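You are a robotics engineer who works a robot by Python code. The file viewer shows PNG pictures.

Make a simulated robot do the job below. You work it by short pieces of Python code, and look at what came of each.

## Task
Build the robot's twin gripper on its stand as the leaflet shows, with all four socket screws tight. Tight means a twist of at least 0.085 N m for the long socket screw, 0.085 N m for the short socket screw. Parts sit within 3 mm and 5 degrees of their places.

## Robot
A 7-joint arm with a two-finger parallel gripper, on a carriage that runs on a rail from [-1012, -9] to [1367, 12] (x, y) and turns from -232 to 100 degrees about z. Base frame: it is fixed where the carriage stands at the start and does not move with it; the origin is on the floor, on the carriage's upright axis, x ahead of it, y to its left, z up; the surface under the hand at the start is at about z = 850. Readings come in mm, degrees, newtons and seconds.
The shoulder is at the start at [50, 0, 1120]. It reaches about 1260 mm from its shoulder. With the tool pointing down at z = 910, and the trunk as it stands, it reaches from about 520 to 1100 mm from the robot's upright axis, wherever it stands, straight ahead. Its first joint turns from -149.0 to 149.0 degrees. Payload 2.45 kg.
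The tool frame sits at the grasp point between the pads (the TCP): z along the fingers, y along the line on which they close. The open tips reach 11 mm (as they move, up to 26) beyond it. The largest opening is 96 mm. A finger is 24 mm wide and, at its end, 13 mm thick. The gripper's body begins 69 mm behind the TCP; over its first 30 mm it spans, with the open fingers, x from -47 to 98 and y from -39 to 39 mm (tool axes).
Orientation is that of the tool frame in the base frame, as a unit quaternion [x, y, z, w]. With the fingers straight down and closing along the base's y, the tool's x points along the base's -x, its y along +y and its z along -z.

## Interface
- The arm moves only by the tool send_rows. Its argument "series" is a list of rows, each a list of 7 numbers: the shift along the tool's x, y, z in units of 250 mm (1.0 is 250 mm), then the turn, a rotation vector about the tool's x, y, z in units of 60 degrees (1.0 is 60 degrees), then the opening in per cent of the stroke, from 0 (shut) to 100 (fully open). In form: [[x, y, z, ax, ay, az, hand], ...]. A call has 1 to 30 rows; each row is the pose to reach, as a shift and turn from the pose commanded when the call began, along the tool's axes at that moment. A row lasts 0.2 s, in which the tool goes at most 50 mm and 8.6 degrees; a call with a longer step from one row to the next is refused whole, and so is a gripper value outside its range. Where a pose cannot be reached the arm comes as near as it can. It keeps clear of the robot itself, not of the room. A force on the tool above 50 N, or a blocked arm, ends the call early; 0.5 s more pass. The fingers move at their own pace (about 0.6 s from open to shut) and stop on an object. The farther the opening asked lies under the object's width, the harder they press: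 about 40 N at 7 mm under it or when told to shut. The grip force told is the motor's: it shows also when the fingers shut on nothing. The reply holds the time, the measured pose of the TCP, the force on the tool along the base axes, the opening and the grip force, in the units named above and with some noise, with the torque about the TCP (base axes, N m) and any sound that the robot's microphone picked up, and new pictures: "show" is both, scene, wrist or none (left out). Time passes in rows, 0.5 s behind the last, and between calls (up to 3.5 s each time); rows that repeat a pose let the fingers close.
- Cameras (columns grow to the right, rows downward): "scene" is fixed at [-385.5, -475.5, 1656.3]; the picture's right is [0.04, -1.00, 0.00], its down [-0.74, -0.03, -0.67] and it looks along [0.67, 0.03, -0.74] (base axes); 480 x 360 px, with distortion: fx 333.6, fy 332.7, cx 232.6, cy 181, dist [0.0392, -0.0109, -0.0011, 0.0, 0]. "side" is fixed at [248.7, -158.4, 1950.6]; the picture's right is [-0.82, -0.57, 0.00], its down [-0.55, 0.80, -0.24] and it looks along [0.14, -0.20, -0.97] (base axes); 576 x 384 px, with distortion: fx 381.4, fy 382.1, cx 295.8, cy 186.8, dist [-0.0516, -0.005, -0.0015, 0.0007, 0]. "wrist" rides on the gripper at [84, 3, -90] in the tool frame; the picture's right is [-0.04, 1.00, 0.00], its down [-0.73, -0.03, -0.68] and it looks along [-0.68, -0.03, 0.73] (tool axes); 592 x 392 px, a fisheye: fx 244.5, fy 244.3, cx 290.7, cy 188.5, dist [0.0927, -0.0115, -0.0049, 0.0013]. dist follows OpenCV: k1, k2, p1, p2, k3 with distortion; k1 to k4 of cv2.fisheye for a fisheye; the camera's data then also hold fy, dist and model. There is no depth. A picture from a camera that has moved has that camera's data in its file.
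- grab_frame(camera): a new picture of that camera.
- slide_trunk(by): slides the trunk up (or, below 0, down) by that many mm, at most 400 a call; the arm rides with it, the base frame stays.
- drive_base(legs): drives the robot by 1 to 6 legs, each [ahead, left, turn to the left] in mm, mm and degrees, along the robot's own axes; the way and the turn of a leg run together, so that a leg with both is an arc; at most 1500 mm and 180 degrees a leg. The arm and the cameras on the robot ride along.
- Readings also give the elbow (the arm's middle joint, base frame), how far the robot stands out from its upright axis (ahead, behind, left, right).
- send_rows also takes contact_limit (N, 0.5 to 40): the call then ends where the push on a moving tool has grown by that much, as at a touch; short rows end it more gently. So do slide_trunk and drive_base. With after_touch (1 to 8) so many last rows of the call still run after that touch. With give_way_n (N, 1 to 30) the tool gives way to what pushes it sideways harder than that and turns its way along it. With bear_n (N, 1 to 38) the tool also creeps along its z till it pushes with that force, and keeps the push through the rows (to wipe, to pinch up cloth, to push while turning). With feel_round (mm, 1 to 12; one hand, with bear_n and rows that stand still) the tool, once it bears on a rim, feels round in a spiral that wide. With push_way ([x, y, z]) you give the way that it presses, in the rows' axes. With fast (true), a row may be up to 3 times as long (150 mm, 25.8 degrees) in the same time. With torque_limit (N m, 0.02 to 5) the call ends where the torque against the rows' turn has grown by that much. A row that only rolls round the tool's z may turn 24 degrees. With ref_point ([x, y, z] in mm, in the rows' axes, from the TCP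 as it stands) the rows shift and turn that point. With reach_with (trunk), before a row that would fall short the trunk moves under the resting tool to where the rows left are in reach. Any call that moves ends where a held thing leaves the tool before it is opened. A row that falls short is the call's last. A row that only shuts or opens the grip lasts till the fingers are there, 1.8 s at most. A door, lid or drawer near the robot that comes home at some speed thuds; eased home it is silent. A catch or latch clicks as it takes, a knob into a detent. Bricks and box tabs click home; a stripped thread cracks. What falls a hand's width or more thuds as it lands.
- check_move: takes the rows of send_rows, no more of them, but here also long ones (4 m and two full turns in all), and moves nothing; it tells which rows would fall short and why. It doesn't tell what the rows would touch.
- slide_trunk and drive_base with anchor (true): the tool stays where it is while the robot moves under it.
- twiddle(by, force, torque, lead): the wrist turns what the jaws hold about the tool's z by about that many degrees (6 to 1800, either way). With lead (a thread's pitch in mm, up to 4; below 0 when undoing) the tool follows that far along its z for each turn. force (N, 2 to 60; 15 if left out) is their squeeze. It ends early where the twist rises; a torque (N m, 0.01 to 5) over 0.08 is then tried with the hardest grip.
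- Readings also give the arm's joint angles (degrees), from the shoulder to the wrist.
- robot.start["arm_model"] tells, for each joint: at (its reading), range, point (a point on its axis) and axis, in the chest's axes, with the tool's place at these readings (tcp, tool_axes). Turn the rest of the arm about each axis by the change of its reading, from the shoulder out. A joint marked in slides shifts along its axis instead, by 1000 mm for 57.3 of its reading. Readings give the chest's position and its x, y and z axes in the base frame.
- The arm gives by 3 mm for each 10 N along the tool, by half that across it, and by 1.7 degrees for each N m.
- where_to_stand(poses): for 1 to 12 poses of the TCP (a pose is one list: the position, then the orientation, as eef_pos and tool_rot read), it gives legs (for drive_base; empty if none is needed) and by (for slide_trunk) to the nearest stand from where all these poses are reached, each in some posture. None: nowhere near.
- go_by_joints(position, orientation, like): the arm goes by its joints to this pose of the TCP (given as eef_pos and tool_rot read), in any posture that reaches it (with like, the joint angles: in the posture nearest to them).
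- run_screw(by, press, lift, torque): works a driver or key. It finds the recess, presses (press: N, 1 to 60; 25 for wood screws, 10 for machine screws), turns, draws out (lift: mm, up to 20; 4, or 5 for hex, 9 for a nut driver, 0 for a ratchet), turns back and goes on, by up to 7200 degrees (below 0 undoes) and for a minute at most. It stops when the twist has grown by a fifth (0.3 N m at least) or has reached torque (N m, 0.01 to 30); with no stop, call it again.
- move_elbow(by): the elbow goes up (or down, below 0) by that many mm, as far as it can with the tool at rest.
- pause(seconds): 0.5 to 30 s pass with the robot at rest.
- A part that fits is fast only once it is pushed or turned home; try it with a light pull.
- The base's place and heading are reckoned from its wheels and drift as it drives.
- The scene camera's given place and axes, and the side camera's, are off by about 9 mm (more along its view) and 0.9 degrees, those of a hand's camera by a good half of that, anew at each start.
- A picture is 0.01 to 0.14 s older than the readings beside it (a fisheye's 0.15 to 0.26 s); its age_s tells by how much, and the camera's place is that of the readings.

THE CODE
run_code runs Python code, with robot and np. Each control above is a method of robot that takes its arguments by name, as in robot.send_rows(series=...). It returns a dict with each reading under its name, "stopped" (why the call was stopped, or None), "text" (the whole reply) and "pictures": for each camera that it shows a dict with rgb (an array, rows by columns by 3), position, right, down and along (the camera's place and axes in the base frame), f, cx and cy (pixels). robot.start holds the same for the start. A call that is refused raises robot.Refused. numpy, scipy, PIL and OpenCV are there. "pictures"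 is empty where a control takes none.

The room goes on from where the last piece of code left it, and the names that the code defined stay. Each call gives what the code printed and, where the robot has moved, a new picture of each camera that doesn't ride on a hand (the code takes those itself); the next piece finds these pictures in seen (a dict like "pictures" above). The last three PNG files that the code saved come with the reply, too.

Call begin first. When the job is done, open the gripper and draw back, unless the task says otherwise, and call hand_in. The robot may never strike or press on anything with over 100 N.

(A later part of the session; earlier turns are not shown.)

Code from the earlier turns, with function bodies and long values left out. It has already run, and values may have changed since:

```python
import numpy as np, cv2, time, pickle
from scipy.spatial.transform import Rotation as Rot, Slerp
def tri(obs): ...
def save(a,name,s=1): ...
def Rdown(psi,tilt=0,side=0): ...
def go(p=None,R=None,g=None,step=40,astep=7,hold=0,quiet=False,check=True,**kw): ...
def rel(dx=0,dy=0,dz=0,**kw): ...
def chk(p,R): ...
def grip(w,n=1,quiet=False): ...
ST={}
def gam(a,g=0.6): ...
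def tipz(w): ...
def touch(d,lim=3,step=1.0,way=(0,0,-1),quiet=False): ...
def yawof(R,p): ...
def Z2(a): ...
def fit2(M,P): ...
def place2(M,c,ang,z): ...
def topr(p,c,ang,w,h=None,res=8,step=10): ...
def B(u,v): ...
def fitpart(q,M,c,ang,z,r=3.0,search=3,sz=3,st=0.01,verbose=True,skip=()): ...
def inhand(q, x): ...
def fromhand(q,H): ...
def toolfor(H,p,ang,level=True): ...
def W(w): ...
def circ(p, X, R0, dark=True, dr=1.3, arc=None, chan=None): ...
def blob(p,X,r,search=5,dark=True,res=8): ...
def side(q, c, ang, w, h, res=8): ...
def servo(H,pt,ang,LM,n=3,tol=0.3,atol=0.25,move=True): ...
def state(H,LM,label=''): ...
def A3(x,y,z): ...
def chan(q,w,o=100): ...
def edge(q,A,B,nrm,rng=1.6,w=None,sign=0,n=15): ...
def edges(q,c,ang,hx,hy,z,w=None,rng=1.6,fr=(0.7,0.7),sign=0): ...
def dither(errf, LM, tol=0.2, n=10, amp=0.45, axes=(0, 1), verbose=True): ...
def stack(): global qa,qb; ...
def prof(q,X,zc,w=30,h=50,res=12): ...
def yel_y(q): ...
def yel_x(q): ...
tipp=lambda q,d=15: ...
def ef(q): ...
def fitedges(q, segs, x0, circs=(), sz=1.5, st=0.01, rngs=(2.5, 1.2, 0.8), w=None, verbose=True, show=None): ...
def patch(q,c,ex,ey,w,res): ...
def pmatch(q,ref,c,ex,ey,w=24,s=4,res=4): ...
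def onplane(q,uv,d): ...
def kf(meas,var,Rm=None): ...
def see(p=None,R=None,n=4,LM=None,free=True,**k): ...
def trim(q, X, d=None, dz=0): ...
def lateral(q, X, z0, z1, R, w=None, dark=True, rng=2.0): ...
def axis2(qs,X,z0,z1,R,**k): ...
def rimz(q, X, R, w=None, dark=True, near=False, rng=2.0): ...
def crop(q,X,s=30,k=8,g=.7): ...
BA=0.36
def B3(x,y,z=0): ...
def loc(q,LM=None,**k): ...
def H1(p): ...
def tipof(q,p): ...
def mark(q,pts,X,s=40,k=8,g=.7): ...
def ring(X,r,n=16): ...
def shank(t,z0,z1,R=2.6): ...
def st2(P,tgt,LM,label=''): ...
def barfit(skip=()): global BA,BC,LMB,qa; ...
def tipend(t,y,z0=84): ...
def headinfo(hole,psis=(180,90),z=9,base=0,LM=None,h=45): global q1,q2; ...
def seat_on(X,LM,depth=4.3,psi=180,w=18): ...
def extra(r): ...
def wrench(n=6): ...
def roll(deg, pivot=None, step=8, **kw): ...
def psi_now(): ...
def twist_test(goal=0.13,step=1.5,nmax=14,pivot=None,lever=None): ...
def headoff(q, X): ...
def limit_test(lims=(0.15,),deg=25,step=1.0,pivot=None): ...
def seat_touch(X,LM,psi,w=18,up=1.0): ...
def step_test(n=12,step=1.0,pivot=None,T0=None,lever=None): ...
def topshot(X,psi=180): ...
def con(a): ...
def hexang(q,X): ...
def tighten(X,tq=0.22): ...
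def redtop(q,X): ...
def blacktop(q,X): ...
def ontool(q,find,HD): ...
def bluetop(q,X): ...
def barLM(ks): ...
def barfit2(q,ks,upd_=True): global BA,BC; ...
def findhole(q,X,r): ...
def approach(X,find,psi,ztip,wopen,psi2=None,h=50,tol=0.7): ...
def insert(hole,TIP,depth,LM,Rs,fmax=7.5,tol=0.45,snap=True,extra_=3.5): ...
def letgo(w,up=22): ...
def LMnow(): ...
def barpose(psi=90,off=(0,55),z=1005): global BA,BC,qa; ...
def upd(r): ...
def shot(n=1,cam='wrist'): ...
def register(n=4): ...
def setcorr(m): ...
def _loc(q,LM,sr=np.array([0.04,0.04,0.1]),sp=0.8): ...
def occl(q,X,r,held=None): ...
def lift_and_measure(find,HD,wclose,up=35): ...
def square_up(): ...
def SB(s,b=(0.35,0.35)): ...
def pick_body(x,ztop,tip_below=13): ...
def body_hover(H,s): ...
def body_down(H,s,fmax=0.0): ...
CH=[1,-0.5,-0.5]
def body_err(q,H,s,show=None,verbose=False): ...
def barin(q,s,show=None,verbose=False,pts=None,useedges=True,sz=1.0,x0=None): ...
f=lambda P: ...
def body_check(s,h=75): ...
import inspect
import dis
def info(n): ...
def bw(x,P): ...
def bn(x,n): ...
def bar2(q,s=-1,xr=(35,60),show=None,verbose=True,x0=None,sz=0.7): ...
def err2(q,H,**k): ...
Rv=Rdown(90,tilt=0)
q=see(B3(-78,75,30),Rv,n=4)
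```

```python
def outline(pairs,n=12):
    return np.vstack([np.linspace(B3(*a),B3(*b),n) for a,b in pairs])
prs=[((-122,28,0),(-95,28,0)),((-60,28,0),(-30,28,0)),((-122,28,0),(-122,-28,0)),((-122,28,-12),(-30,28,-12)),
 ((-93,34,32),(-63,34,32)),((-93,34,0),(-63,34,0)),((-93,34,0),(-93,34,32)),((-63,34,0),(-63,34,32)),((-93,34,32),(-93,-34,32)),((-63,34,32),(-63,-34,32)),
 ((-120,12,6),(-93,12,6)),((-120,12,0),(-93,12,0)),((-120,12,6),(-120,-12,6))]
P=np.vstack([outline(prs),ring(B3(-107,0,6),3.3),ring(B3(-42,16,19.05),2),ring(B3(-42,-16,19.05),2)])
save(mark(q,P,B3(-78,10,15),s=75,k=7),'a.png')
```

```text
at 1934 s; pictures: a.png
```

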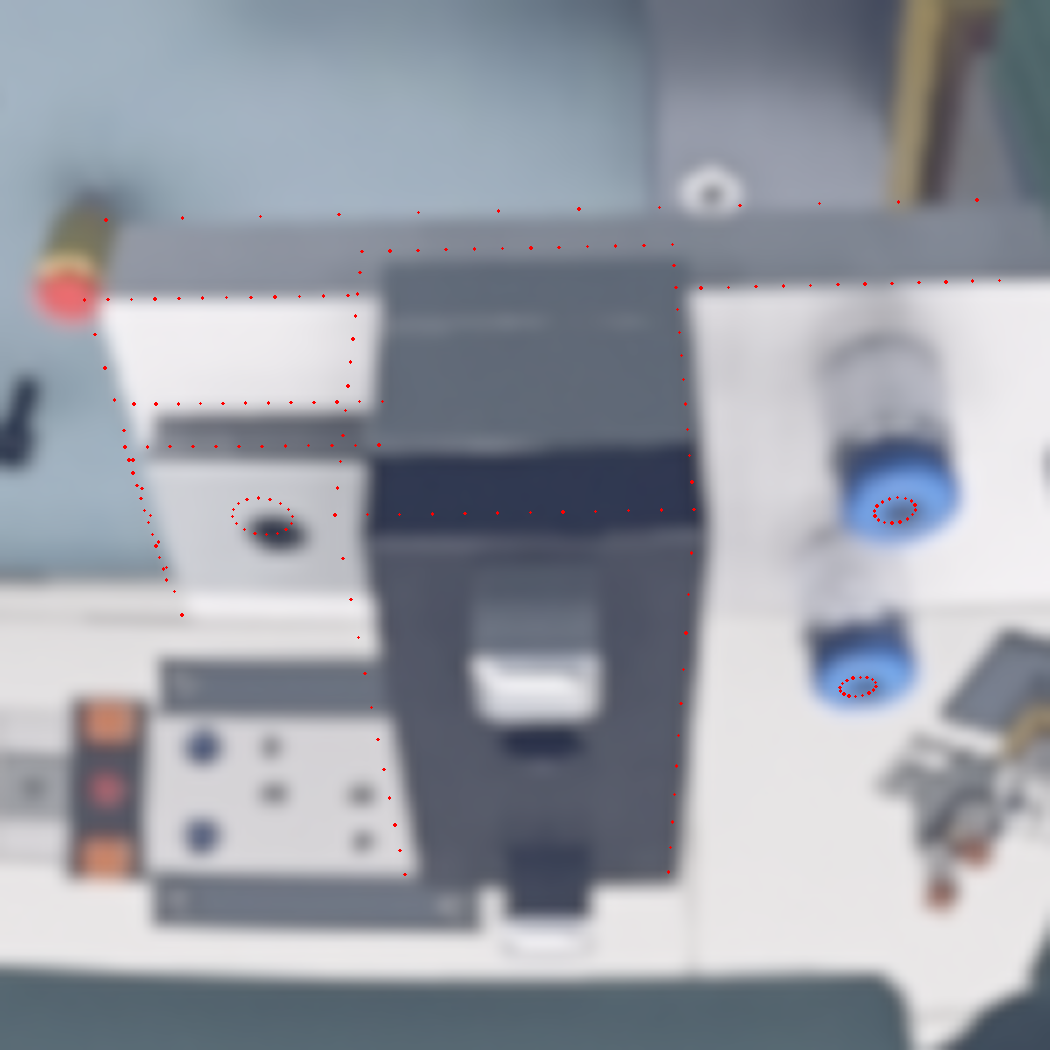

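```python
qA=q
def prs_for(s):
    pr=[((-122,28,0),(-95,28,0)),((-60,28,0),(-30,28,0)),((-122,28,0),(-122,-28,0)),((-122,28,-12),(-30,28,-12)),
 ((-93,34,32),(-63,34,32)),((-93,34,0),(-63,34,0)),((-93,34,0),(-93,34,32)),((-63,34,0),(-63,34,32)),((-93,34,32),(-93,-34,32)),((-63,34,32),(-63,-34,32)),
 ((-120,12,6),(-93,12,6)),((-120,12,0),(-93,12,0)),((-120,12,6),(-120,-12,6)),((-93,-34,32),(-63,-34,32))]
    return [((-s*a[0],a[1],a[2]),(-s*b[0],b[1],b[2])) for a,b in pr]
def over(q,s,name):
    P=np.vstack([outline(prs_for(s)),ring(B3(s*107,0,6),3.3),ring(B3(s*42,16,19.05),2),ring(B3(s*42,-16,19.05),2)])
    save(mark(q,P,B3(s*78,10,15),s=75,k=7),name)
qB=see(B3(78,75,30),Rv,n=4)
over(qB,1,'a.png'); print(qB['tp'],qA['tp'],ST['r']['eef_pos'])
```

```text
[ 429.03 -395.47  985.04] [ 272.18 -396.63  983.34] [428.9, -395.2, 985.1]
at 1936 s; pictures: scene, side, a.png
```

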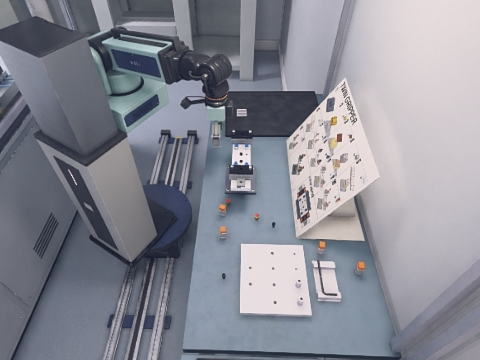

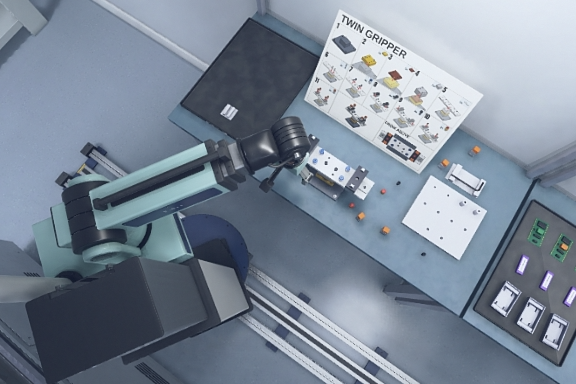

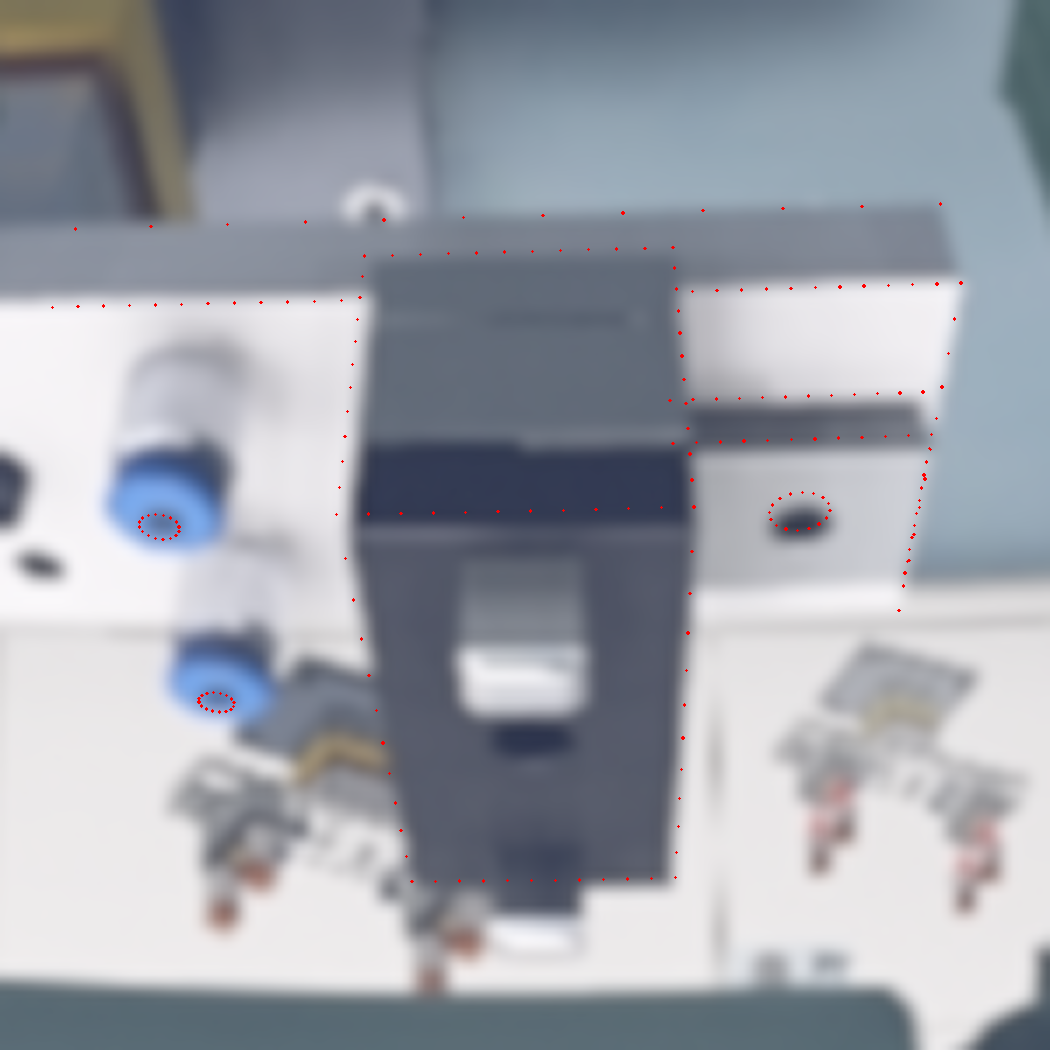

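```python
print(Rdown(180,tilt=35).as_matrix().round(2))
rel(dz=70,quiet=True)
go([200,-420,1060],Rdown(150),quiet=True)
Rl=Rdown(180+BA,tilt=35)
zax=Rl.as_matrix()[:,2]
if zax[0]<0: Rl=Rdown(180+BA,tilt=-35)
print(Rl.as_matrix().round(2))
print(chk(B3(-150,0,10),Rl))
```

```text
[[-0.82  0.    0.57]
 [ 0.    1.   -0.  ]
 [-0.57  0.   -0.82]]
[[-0.82 -0.01  0.57]
 [-0.01  1.    0.01]
 [-0.57  0.   -0.82]]
would fall short: row 1 (row 1: joint 6 at its end (1 is at the shoulder); short by 17.0 mm and 8.0 degrees; the last pose is in reach with the trunk moved by 50.0 mm; with reach_with the robot looks for a place from which the rows are in reach)
at 1941 s; pictures: scene, side
```

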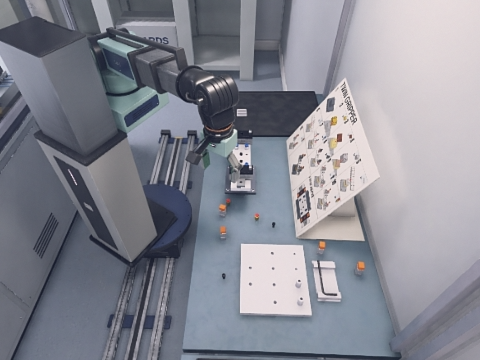

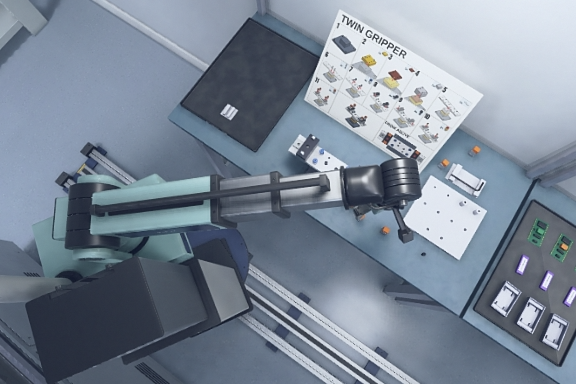

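```python
Rl=Rdown(180+BA,tilt=20)
print(chk(B3(-152,0,-12),Rl))
go(B3(-160,0,90),Rl,g=W(64),quiet=True)
q=see(B3(-152,0,-12),Rl,n=5)
save(gam(q['rgb']),'a.png',2)
prs=[((-122,28,0),(-122,-28,0)),((-122,28,-12),(-122,-28,-12)),((-120,12,6),(-120,-12,6)),((-93,34,0),(-93,14,0)),((-93,-34,0),(-93,-14,0)),((-93,34,32),(-93,-34,32)),((-93,34,0),(-93,34,32)),((-93,-34,0),(-93,-34,32))]
save(mark(q,outline(prs,7),B3(-100,0,10),s=70,k=8),'b.png')
```

```text
every row is in reach
at 1946 s; pictures: scene, side, a.png, b.png
```

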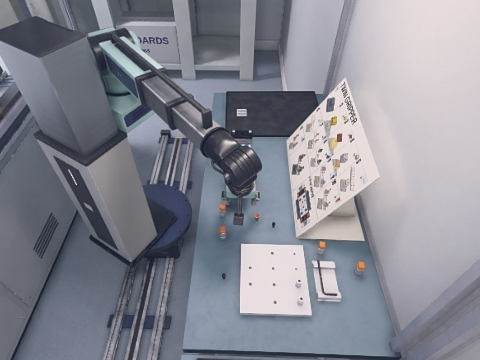

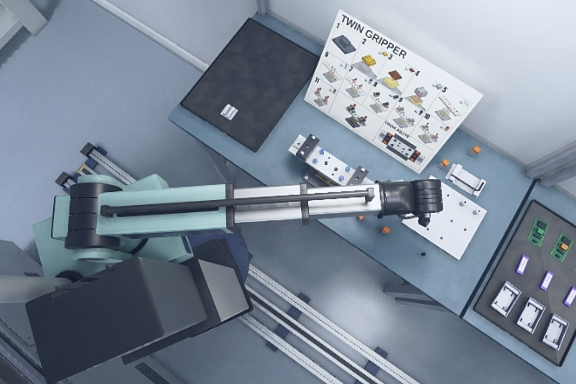

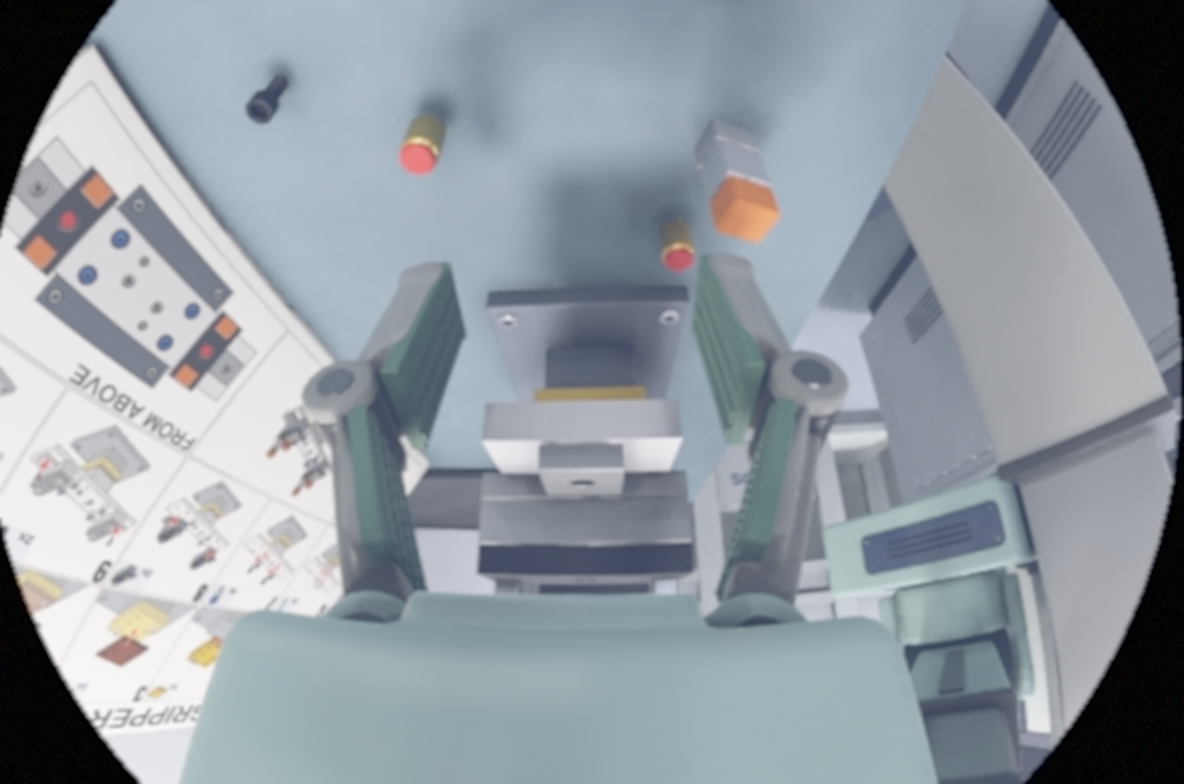

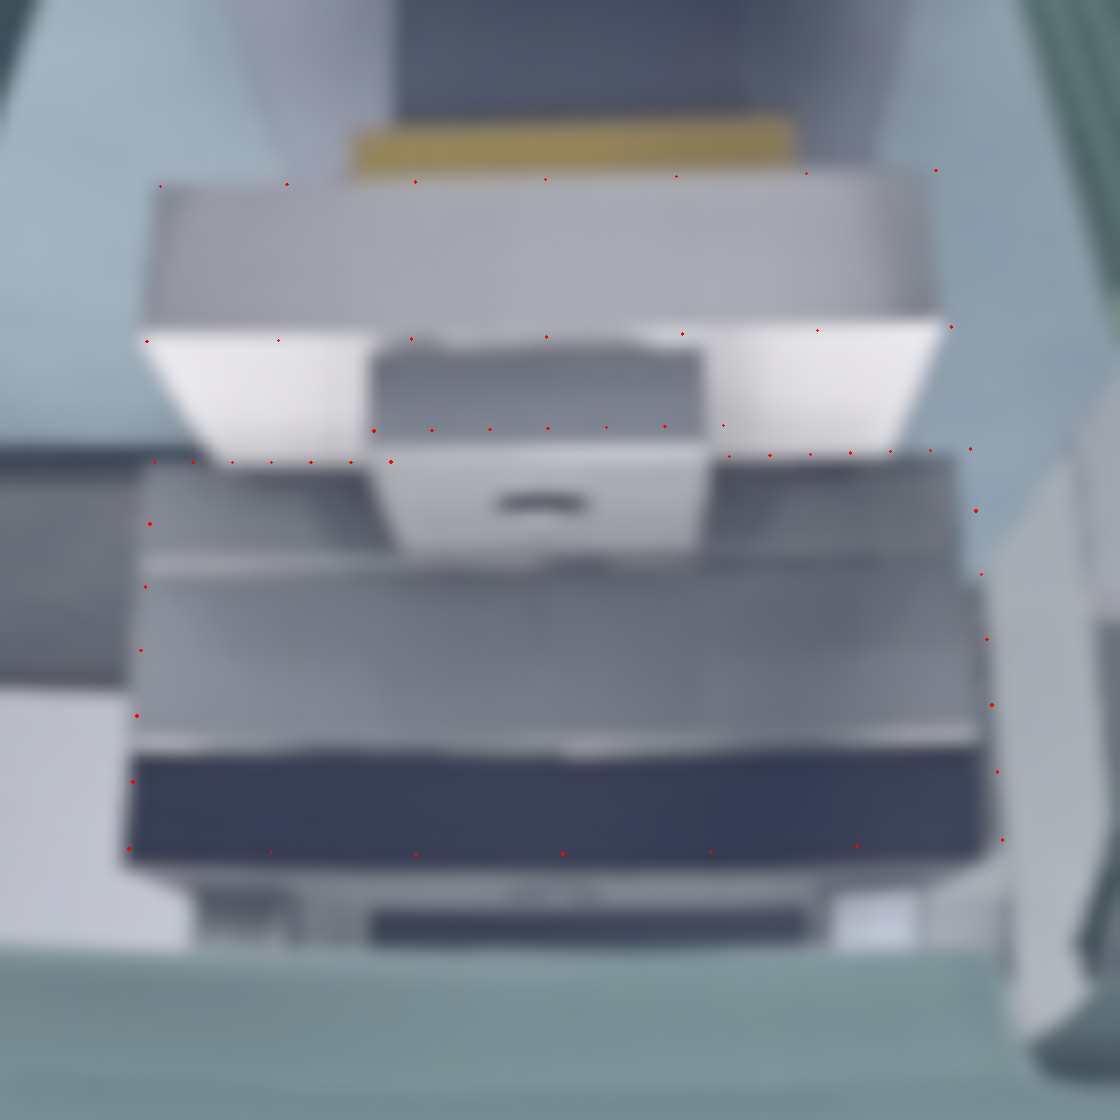

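```python
go(B3(-165,0,70),Rdown(180),quiet=True)
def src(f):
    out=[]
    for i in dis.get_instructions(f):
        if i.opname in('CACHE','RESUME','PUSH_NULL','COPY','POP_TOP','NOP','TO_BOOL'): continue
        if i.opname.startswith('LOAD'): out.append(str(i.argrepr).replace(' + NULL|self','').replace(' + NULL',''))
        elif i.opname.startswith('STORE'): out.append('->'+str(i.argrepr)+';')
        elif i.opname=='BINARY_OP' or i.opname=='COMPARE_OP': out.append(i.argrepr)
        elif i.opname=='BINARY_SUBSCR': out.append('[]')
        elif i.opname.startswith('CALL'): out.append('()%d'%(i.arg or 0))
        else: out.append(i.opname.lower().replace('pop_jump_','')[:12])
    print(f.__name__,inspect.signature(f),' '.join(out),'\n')
for f in (trim,approach,lift_and_measure,blacktop,insert,roll,step_test,letgo): src(f)
```

```text
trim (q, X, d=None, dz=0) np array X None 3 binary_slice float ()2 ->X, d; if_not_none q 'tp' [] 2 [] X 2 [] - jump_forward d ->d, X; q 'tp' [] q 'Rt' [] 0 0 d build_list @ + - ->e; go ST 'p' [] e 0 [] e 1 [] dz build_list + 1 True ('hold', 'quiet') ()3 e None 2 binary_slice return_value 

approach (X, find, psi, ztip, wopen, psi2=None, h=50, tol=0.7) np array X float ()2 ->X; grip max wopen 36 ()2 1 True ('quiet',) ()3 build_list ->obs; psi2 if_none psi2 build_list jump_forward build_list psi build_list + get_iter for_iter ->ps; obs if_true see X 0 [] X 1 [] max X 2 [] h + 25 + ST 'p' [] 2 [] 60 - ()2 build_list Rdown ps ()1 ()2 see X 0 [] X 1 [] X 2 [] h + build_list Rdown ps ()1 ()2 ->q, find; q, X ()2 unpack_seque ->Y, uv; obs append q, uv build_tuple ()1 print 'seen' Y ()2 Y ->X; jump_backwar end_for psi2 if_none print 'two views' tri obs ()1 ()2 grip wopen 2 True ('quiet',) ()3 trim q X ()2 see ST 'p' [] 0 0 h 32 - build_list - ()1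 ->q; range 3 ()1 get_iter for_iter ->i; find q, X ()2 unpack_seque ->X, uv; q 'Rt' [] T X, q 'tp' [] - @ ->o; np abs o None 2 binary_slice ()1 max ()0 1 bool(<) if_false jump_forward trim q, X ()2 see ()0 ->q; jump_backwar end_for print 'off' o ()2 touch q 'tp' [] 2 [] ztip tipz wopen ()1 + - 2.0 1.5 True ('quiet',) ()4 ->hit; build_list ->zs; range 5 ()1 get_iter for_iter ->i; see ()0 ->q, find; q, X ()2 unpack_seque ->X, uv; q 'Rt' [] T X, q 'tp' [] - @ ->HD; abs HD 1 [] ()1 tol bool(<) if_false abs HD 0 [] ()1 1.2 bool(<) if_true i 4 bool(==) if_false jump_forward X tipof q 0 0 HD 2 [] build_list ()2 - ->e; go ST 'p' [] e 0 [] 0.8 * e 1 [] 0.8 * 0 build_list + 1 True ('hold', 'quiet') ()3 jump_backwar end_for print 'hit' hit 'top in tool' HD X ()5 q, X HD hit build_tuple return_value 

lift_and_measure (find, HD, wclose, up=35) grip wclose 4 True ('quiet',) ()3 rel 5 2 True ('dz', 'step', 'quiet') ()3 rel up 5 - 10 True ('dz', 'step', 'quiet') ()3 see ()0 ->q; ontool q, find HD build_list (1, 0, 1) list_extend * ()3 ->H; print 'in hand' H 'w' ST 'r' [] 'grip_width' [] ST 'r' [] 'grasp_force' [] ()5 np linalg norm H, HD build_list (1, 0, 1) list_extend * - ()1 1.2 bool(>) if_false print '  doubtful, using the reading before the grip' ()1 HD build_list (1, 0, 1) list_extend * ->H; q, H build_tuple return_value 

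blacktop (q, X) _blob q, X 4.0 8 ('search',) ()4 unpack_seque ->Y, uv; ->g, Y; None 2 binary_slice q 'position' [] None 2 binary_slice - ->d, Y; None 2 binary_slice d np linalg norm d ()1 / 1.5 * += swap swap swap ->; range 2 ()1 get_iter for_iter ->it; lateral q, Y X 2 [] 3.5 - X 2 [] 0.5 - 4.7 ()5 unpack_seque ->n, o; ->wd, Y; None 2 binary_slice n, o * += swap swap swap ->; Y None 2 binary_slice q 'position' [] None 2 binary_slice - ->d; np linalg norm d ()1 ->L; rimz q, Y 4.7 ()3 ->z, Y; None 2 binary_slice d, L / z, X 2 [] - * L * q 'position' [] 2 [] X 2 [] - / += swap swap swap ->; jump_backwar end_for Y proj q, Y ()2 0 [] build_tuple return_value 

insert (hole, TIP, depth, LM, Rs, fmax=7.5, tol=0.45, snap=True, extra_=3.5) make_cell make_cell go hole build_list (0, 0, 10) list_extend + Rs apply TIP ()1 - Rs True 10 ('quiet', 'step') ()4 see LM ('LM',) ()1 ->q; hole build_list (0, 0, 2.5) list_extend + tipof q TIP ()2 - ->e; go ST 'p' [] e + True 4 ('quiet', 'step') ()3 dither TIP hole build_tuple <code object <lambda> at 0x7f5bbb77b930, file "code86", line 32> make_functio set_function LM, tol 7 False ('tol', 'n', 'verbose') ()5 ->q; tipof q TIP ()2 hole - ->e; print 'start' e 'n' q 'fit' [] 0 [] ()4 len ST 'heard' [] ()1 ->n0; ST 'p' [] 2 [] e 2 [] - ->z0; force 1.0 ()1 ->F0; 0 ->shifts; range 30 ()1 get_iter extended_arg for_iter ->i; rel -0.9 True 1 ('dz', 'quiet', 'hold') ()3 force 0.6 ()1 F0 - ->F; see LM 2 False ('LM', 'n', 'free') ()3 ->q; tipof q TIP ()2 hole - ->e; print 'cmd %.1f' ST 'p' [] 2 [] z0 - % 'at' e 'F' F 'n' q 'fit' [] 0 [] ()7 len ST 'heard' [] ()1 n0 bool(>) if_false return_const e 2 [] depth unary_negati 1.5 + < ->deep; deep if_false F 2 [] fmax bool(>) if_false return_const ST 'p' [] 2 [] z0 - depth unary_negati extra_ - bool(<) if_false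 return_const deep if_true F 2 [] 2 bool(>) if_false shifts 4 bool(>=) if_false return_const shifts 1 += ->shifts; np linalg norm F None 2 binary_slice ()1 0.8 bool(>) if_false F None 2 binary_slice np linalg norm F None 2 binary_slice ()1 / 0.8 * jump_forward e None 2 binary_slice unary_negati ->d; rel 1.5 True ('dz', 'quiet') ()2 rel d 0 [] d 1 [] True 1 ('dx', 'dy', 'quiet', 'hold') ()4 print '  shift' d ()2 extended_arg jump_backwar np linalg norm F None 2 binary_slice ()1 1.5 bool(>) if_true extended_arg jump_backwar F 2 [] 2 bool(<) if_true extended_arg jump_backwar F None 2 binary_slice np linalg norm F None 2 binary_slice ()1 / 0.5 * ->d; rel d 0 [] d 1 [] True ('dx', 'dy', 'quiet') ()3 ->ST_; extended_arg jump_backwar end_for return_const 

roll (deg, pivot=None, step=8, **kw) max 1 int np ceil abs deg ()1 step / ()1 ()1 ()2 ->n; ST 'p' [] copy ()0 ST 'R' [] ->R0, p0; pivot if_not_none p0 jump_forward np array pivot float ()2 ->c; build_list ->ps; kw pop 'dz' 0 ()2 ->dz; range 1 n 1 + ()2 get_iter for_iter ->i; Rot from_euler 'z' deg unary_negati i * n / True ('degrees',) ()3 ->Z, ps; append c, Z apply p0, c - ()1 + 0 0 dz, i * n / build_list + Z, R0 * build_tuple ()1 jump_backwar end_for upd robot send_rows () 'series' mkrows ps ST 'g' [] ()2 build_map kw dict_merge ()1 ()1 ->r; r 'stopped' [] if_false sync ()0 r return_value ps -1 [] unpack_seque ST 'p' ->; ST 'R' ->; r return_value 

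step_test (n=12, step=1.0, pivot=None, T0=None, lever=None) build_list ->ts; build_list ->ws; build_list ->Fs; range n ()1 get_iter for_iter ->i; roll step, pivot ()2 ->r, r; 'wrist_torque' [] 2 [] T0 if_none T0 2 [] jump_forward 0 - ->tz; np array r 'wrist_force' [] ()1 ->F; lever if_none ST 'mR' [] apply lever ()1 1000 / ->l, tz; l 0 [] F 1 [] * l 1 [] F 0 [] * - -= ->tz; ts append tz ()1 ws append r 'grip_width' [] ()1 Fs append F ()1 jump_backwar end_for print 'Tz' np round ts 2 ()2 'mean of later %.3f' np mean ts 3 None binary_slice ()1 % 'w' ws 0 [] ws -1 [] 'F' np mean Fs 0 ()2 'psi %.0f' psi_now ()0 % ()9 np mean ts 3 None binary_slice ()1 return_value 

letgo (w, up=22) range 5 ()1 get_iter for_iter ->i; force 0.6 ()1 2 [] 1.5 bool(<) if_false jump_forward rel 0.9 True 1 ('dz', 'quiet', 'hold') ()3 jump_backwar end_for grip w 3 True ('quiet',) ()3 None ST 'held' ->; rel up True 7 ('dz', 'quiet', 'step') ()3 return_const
at 1947 s; pictures: scene, side
```

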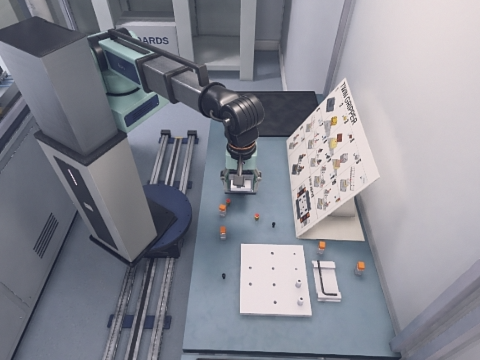

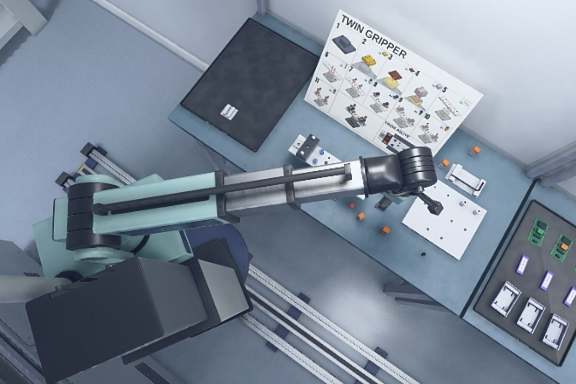

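```python
def look2(X,find,psis,h=50,w=36,show=True):
    X=np.array(X,float); grip(w,1,quiet=True); obs=[]; ims=[]
    for i,ps in enumerate(psis):
        if i==0: go([X[0],X[1],max(X[2]+h+25,ST['p'][2])],Rdown(ps),quiet=True)
        q=see([X[0],X[1],X[2]+h],Rdown(ps))
        Y,uv=find(q,X); obs.append((q,uv)); print('seen',Y); X=Y
        ims.append(np.array(mark(q,ring(Y,5),Y,s=30,k=7)))
    if len(psis)>1: print('two views',tri(obs))
    if show: save(np.hstack(ims),'a.png')
    return q,X,obs
q,X,obs=look2([170.2,-571.8,868.4],blacktop,(100,180))
```

```text
seen [ 170.46 -572.36  868.4 ]
seen [ 171.   -573.23  868.4 ]
two views (array([ 170.79, -572.93,  868.06]), [[0.4, 0.6], [0.5, -0.6]])
at 1957 s; pictures: scene, side, a.png
```

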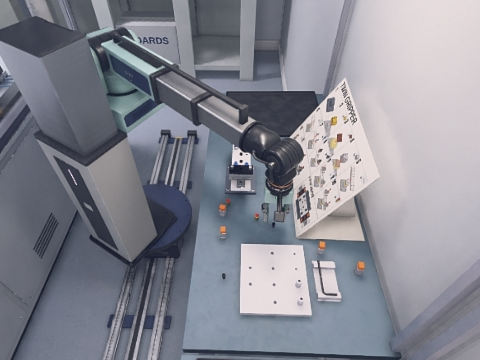

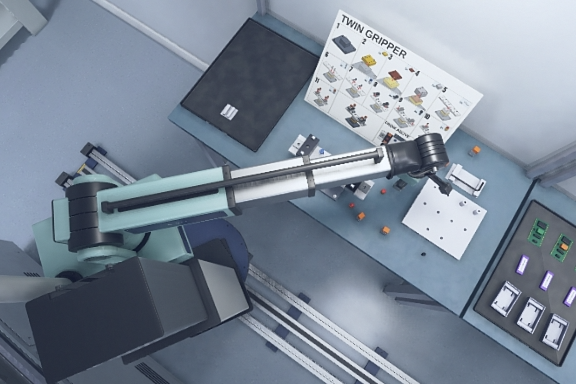

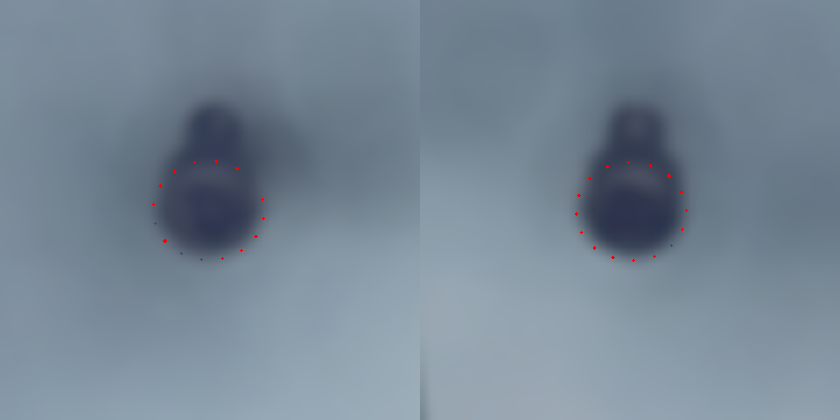

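```python
def descend(q,X,find,ztip,wopen,ex=0.0,tol=0.7,h=50):
    def tr(q,X,k=1.0):
        HD=q['Rt'].T@(X-q['tp']); e=X-tipof(q,[ex,0,HD[2]])
        go(ST['p']+[e[0]*k,e[1]*k,0],hold=1,quiet=True)
    grip(wopen,2,quiet=True); tr(q,X)
    q=see(ST['p']-[0,0,h-32])
    for i in range(4):
        X,uv=find(q,X); o=q['Rt'].T@(X-q['tp'])-[ex,0,0]
        if np.abs(o[:2]).max()<1: break
        tr(q,X); q=see()
    print('off',o)
    hit=touch(q['tp'][2]-(ztip+tipz(wopen)),2.0,1.5,quiet=True)
    for i in range(5):
        q=see(); X,uv=find(q,X); HD=q['Rt'].T@(X-q['tp'])
        if (abs(HD[1])<tol and abs(HD[0]-ex)<1.0) or i==4: break
        tr(q,X,0.8)
    print('hit',hit,'top in tool',HD,X)
    save(mark(q,ring(X,5),X,s=45,k=8),'a.png')
    return q,X,HD,hit
q,X,HD,hit=descend(q,X,blacktop,861.4,22,ex=-7)
```

```text
off [-0.54  0.88 33.1 ]
hit False top in tool [-7.58 -0.4  18.82] [ 171.75 -573.31  868.4 ]
at 1964 s; pictures: scene, side, a.png
```

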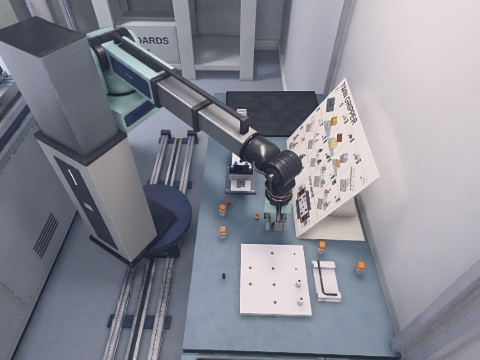

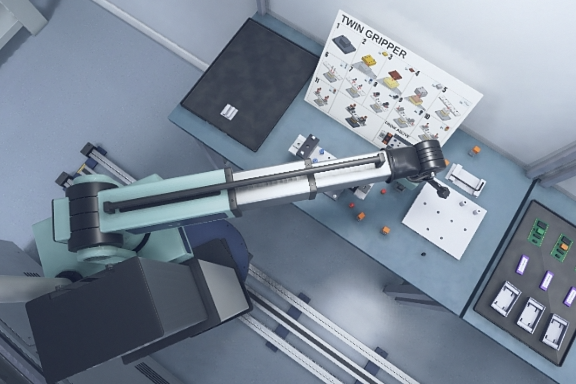

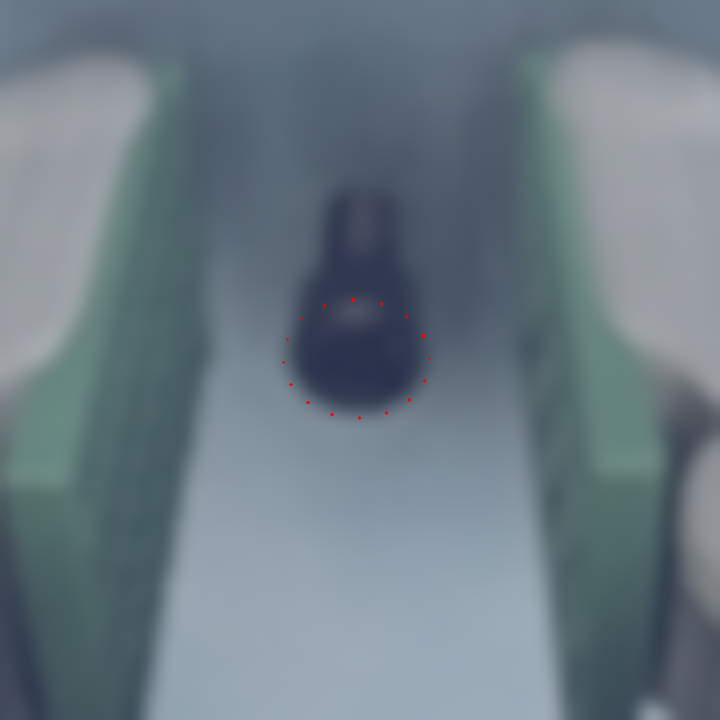

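```python
P=np.array([tipof(q,[x_,y_,25.5]) for x_ in(-12,-10,0,10,12) for y_ in (-11,11)]+[tipof(q,[-12,y_,z_]) for y_ in(-11,11) for z_ in (20,15,10,5,0)])
save(mark(q,P,X,s=45,k=8),'b.png')
grip(14,2,quiet=True)
q,H=lift_and_measure(blacktop,HD,0)
Xs=tipof(q,H)
save(mark(q,np.vstack([ring(tipof(q,HD*[1,0,1]),5),ring(tipof(q,HD*[1,0,1]+[0,0,18]),3)]),Xs,s=45,k=8),'a.png')
```

```text
in hand [-6.77 -0.26 18.82] w 9.9 40.0
at 1970 s; pictures: scene, side, b.png, a.png
```

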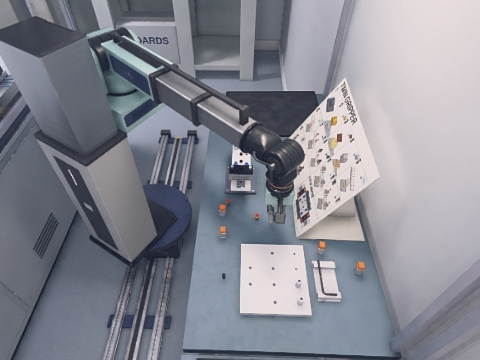

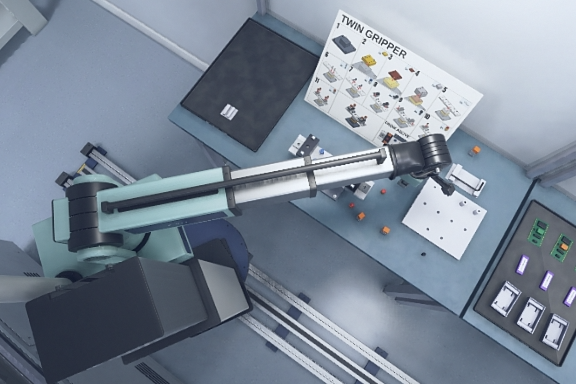

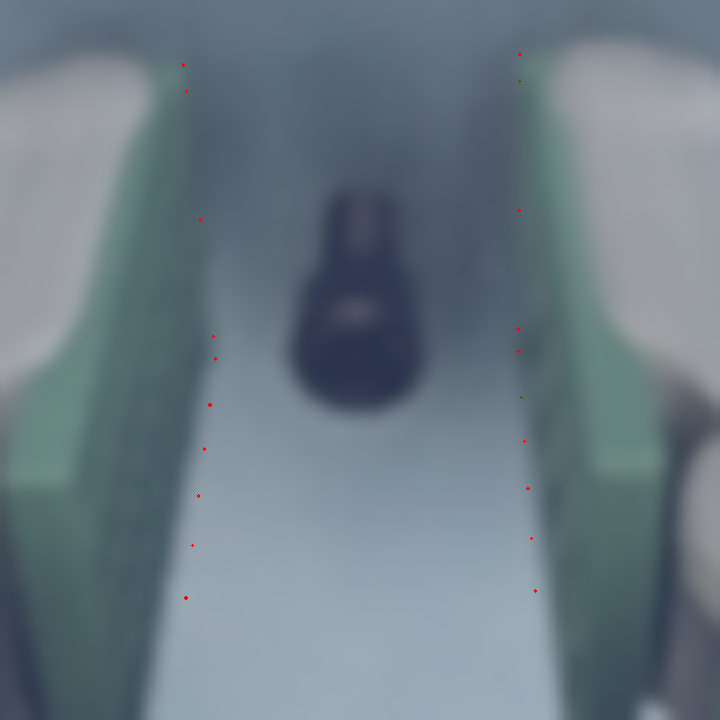

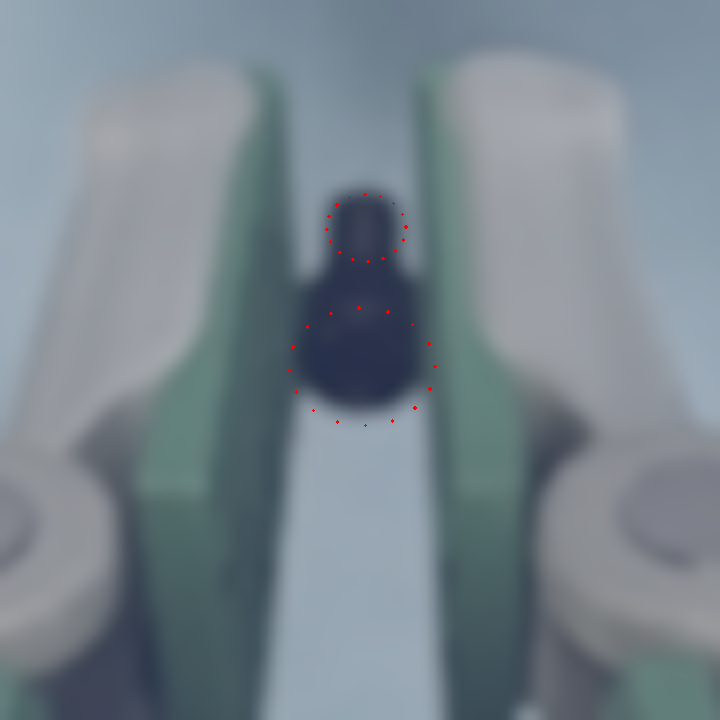

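```python
HD=np.array([-6.8,-0.2,18.8]); TIP=HD+[0,0,18]
LZ=7.5
def over_hole(s,h):
    R=Rdown(BA+(180 if s<0 else 0)); return B3(s*107,0,LZ+h)-R.apply(TIP),R
p,R=over_hole(-1,22)
go([ST['p'][0],ST['p'][1],1040],R,quiet=True)
go([p[0],p[1],1040],R,quiet=True)
q=see(p,R,n=4)
save(gam(q['rgb']),'b.png',2)
hole=B3(-107,0,LZ)
save(mark(q,np.vstack([ring(hole,3.3),outline([((-122,28,0),(-122,-28,0)),((-120,12,LZ),(-120,-12,LZ)),((-120,28,0),(-100,28,0)),((-120,-28,0),(-100,-28,0))],7)]),hole,s=55,k=9),'a.png')
print(q['tp'])
```

```text
[ 239.46 -471.08 1019.79]
at 1974 s; pictures: scene, side, b.png, a.png
```

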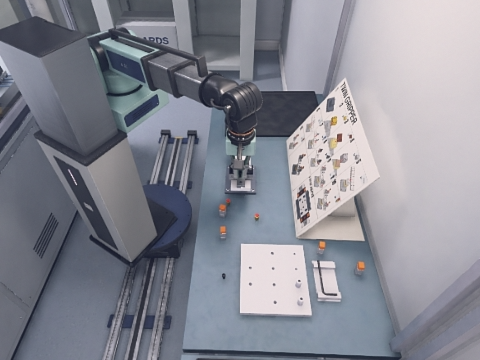

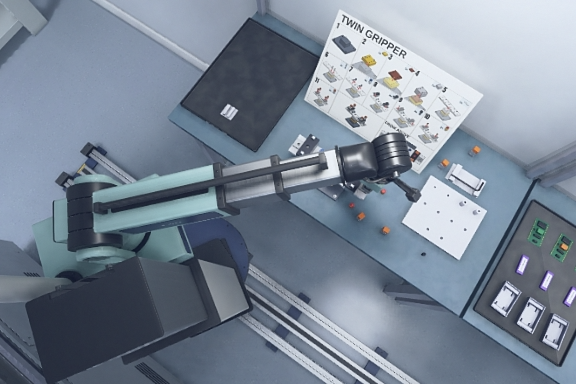

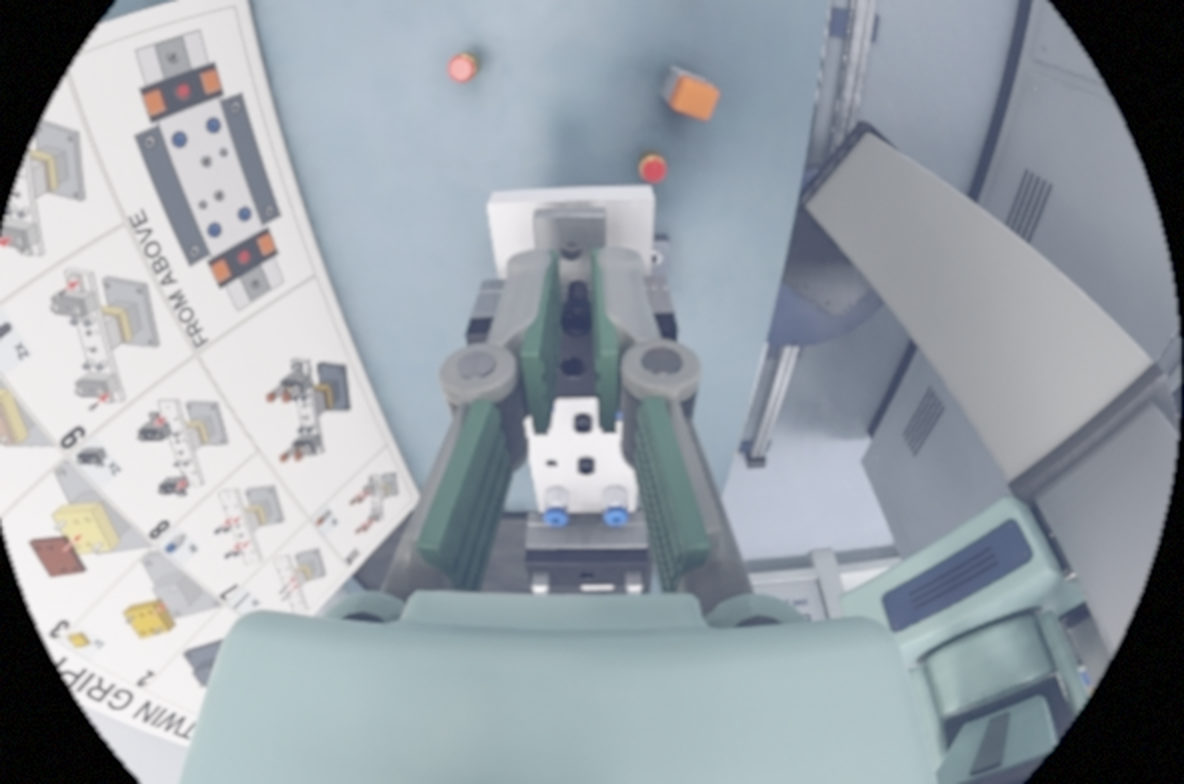

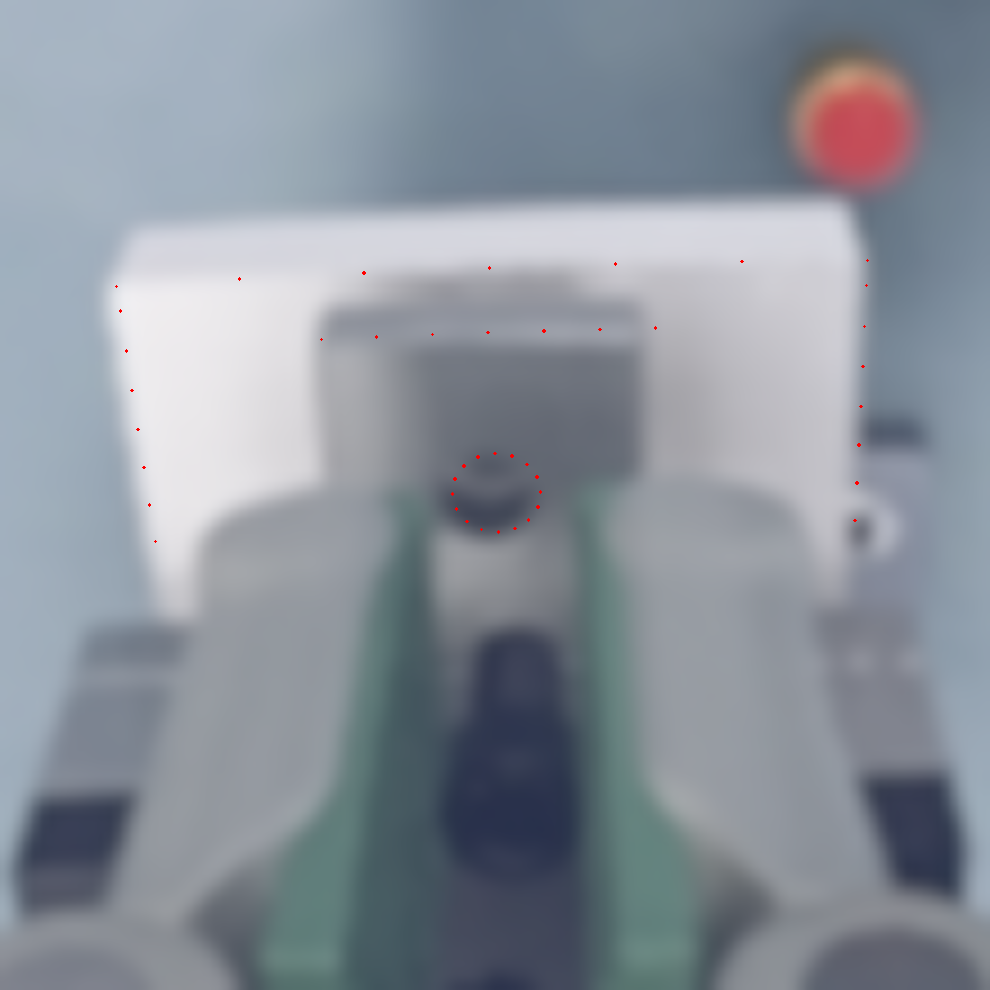

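```python
def lugtrack(q,s,X0,verbose=False,rim=True):
    # returns hole estimate from lug sides + hole rim, and bar end offset
    ux=Rot.from_euler('z',BA,degrees=True).apply([s,0,0]); uy=Rot.from_euler('z',BA,degrees=True).apply([0,1,0])
    X=np.array(X0,float)
    for rng in (3.0,1.5):
        o=[edge(q,X+ux*5+uy*sy*11.5,X+ux*11+uy*sy*11.5,uy*sy,rng=rng,sign=1,n=7)[0] for sy in(1,-1)]
        X=X+uy*(o[0]-o[1])/2
    wd=23+o[0]+o[1]
    Z=np.array([0,0,1.])
    ob=edge(q,X+ux*15-Z*(LZ+12)-uy*20,X+ux*15-Z*(LZ+12)+uy*20,ux,rng=4,sign=-1,w=CH,n=11)
    orim=None
    if rim:
        r=edge(q,X-ux*3.2-uy*0.8,X-ux*3.2+uy*0.8,-ux,rng=2.5,sign=1,n=5); orim=-r[0]
    if verbose: print('lug w %.2f'%wd,'bar end %.2f sd %.2f'%ob[:2],'rim',orim)
    return X,ob[0],orim,ux
Xh,ob,orim,ux=lugtrack(q,-1,hole,True); print(Xh-hole)
Xh=Xh+ux*orim
for h in (14,9):
    e=Xh+[0,0,h]-tipof(q,TIP)
    go(ST['p']+e,step=5,hold=1,quiet=True)
    q=see(n=4)
    Xh,ob,orim,ux=lugtrack(q,-1,Xh,True); Xh=Xh+ux*orim
    print(Xh,'tip-hole',tipof(q,TIP)-Xh,'end offset from hole',ob-orim)
save(mark(q,np.vstack([ring(Xh,3.2),ring(tipof(q,TIP),3)]),Xh,s=45,k=9),'a.png')
```

```text
lug w 23.95 bar end 0.45 sd 0.20 rim -0.6499999999999888
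[ 0.01 -0.95  0.  ]
lug w 23.70 bar end 0.35 sd 0.25 rim -0.24999999999999023
[ 245.86 -474.34  960.9 ] tip-hole [-0.73 -0.04 13.1 ] end offset from hole 0.5999999999999748
lug w 23.65 bar end 1.05 sd 0.30 rim -2.0999999999999837
[ 247.95 -473.65  960.9 ] tip-hole [-1.9   0.07  9.15] end offset from hole 3.1499999999999657
at 1977 s; pictures: scene, side, a.png
```

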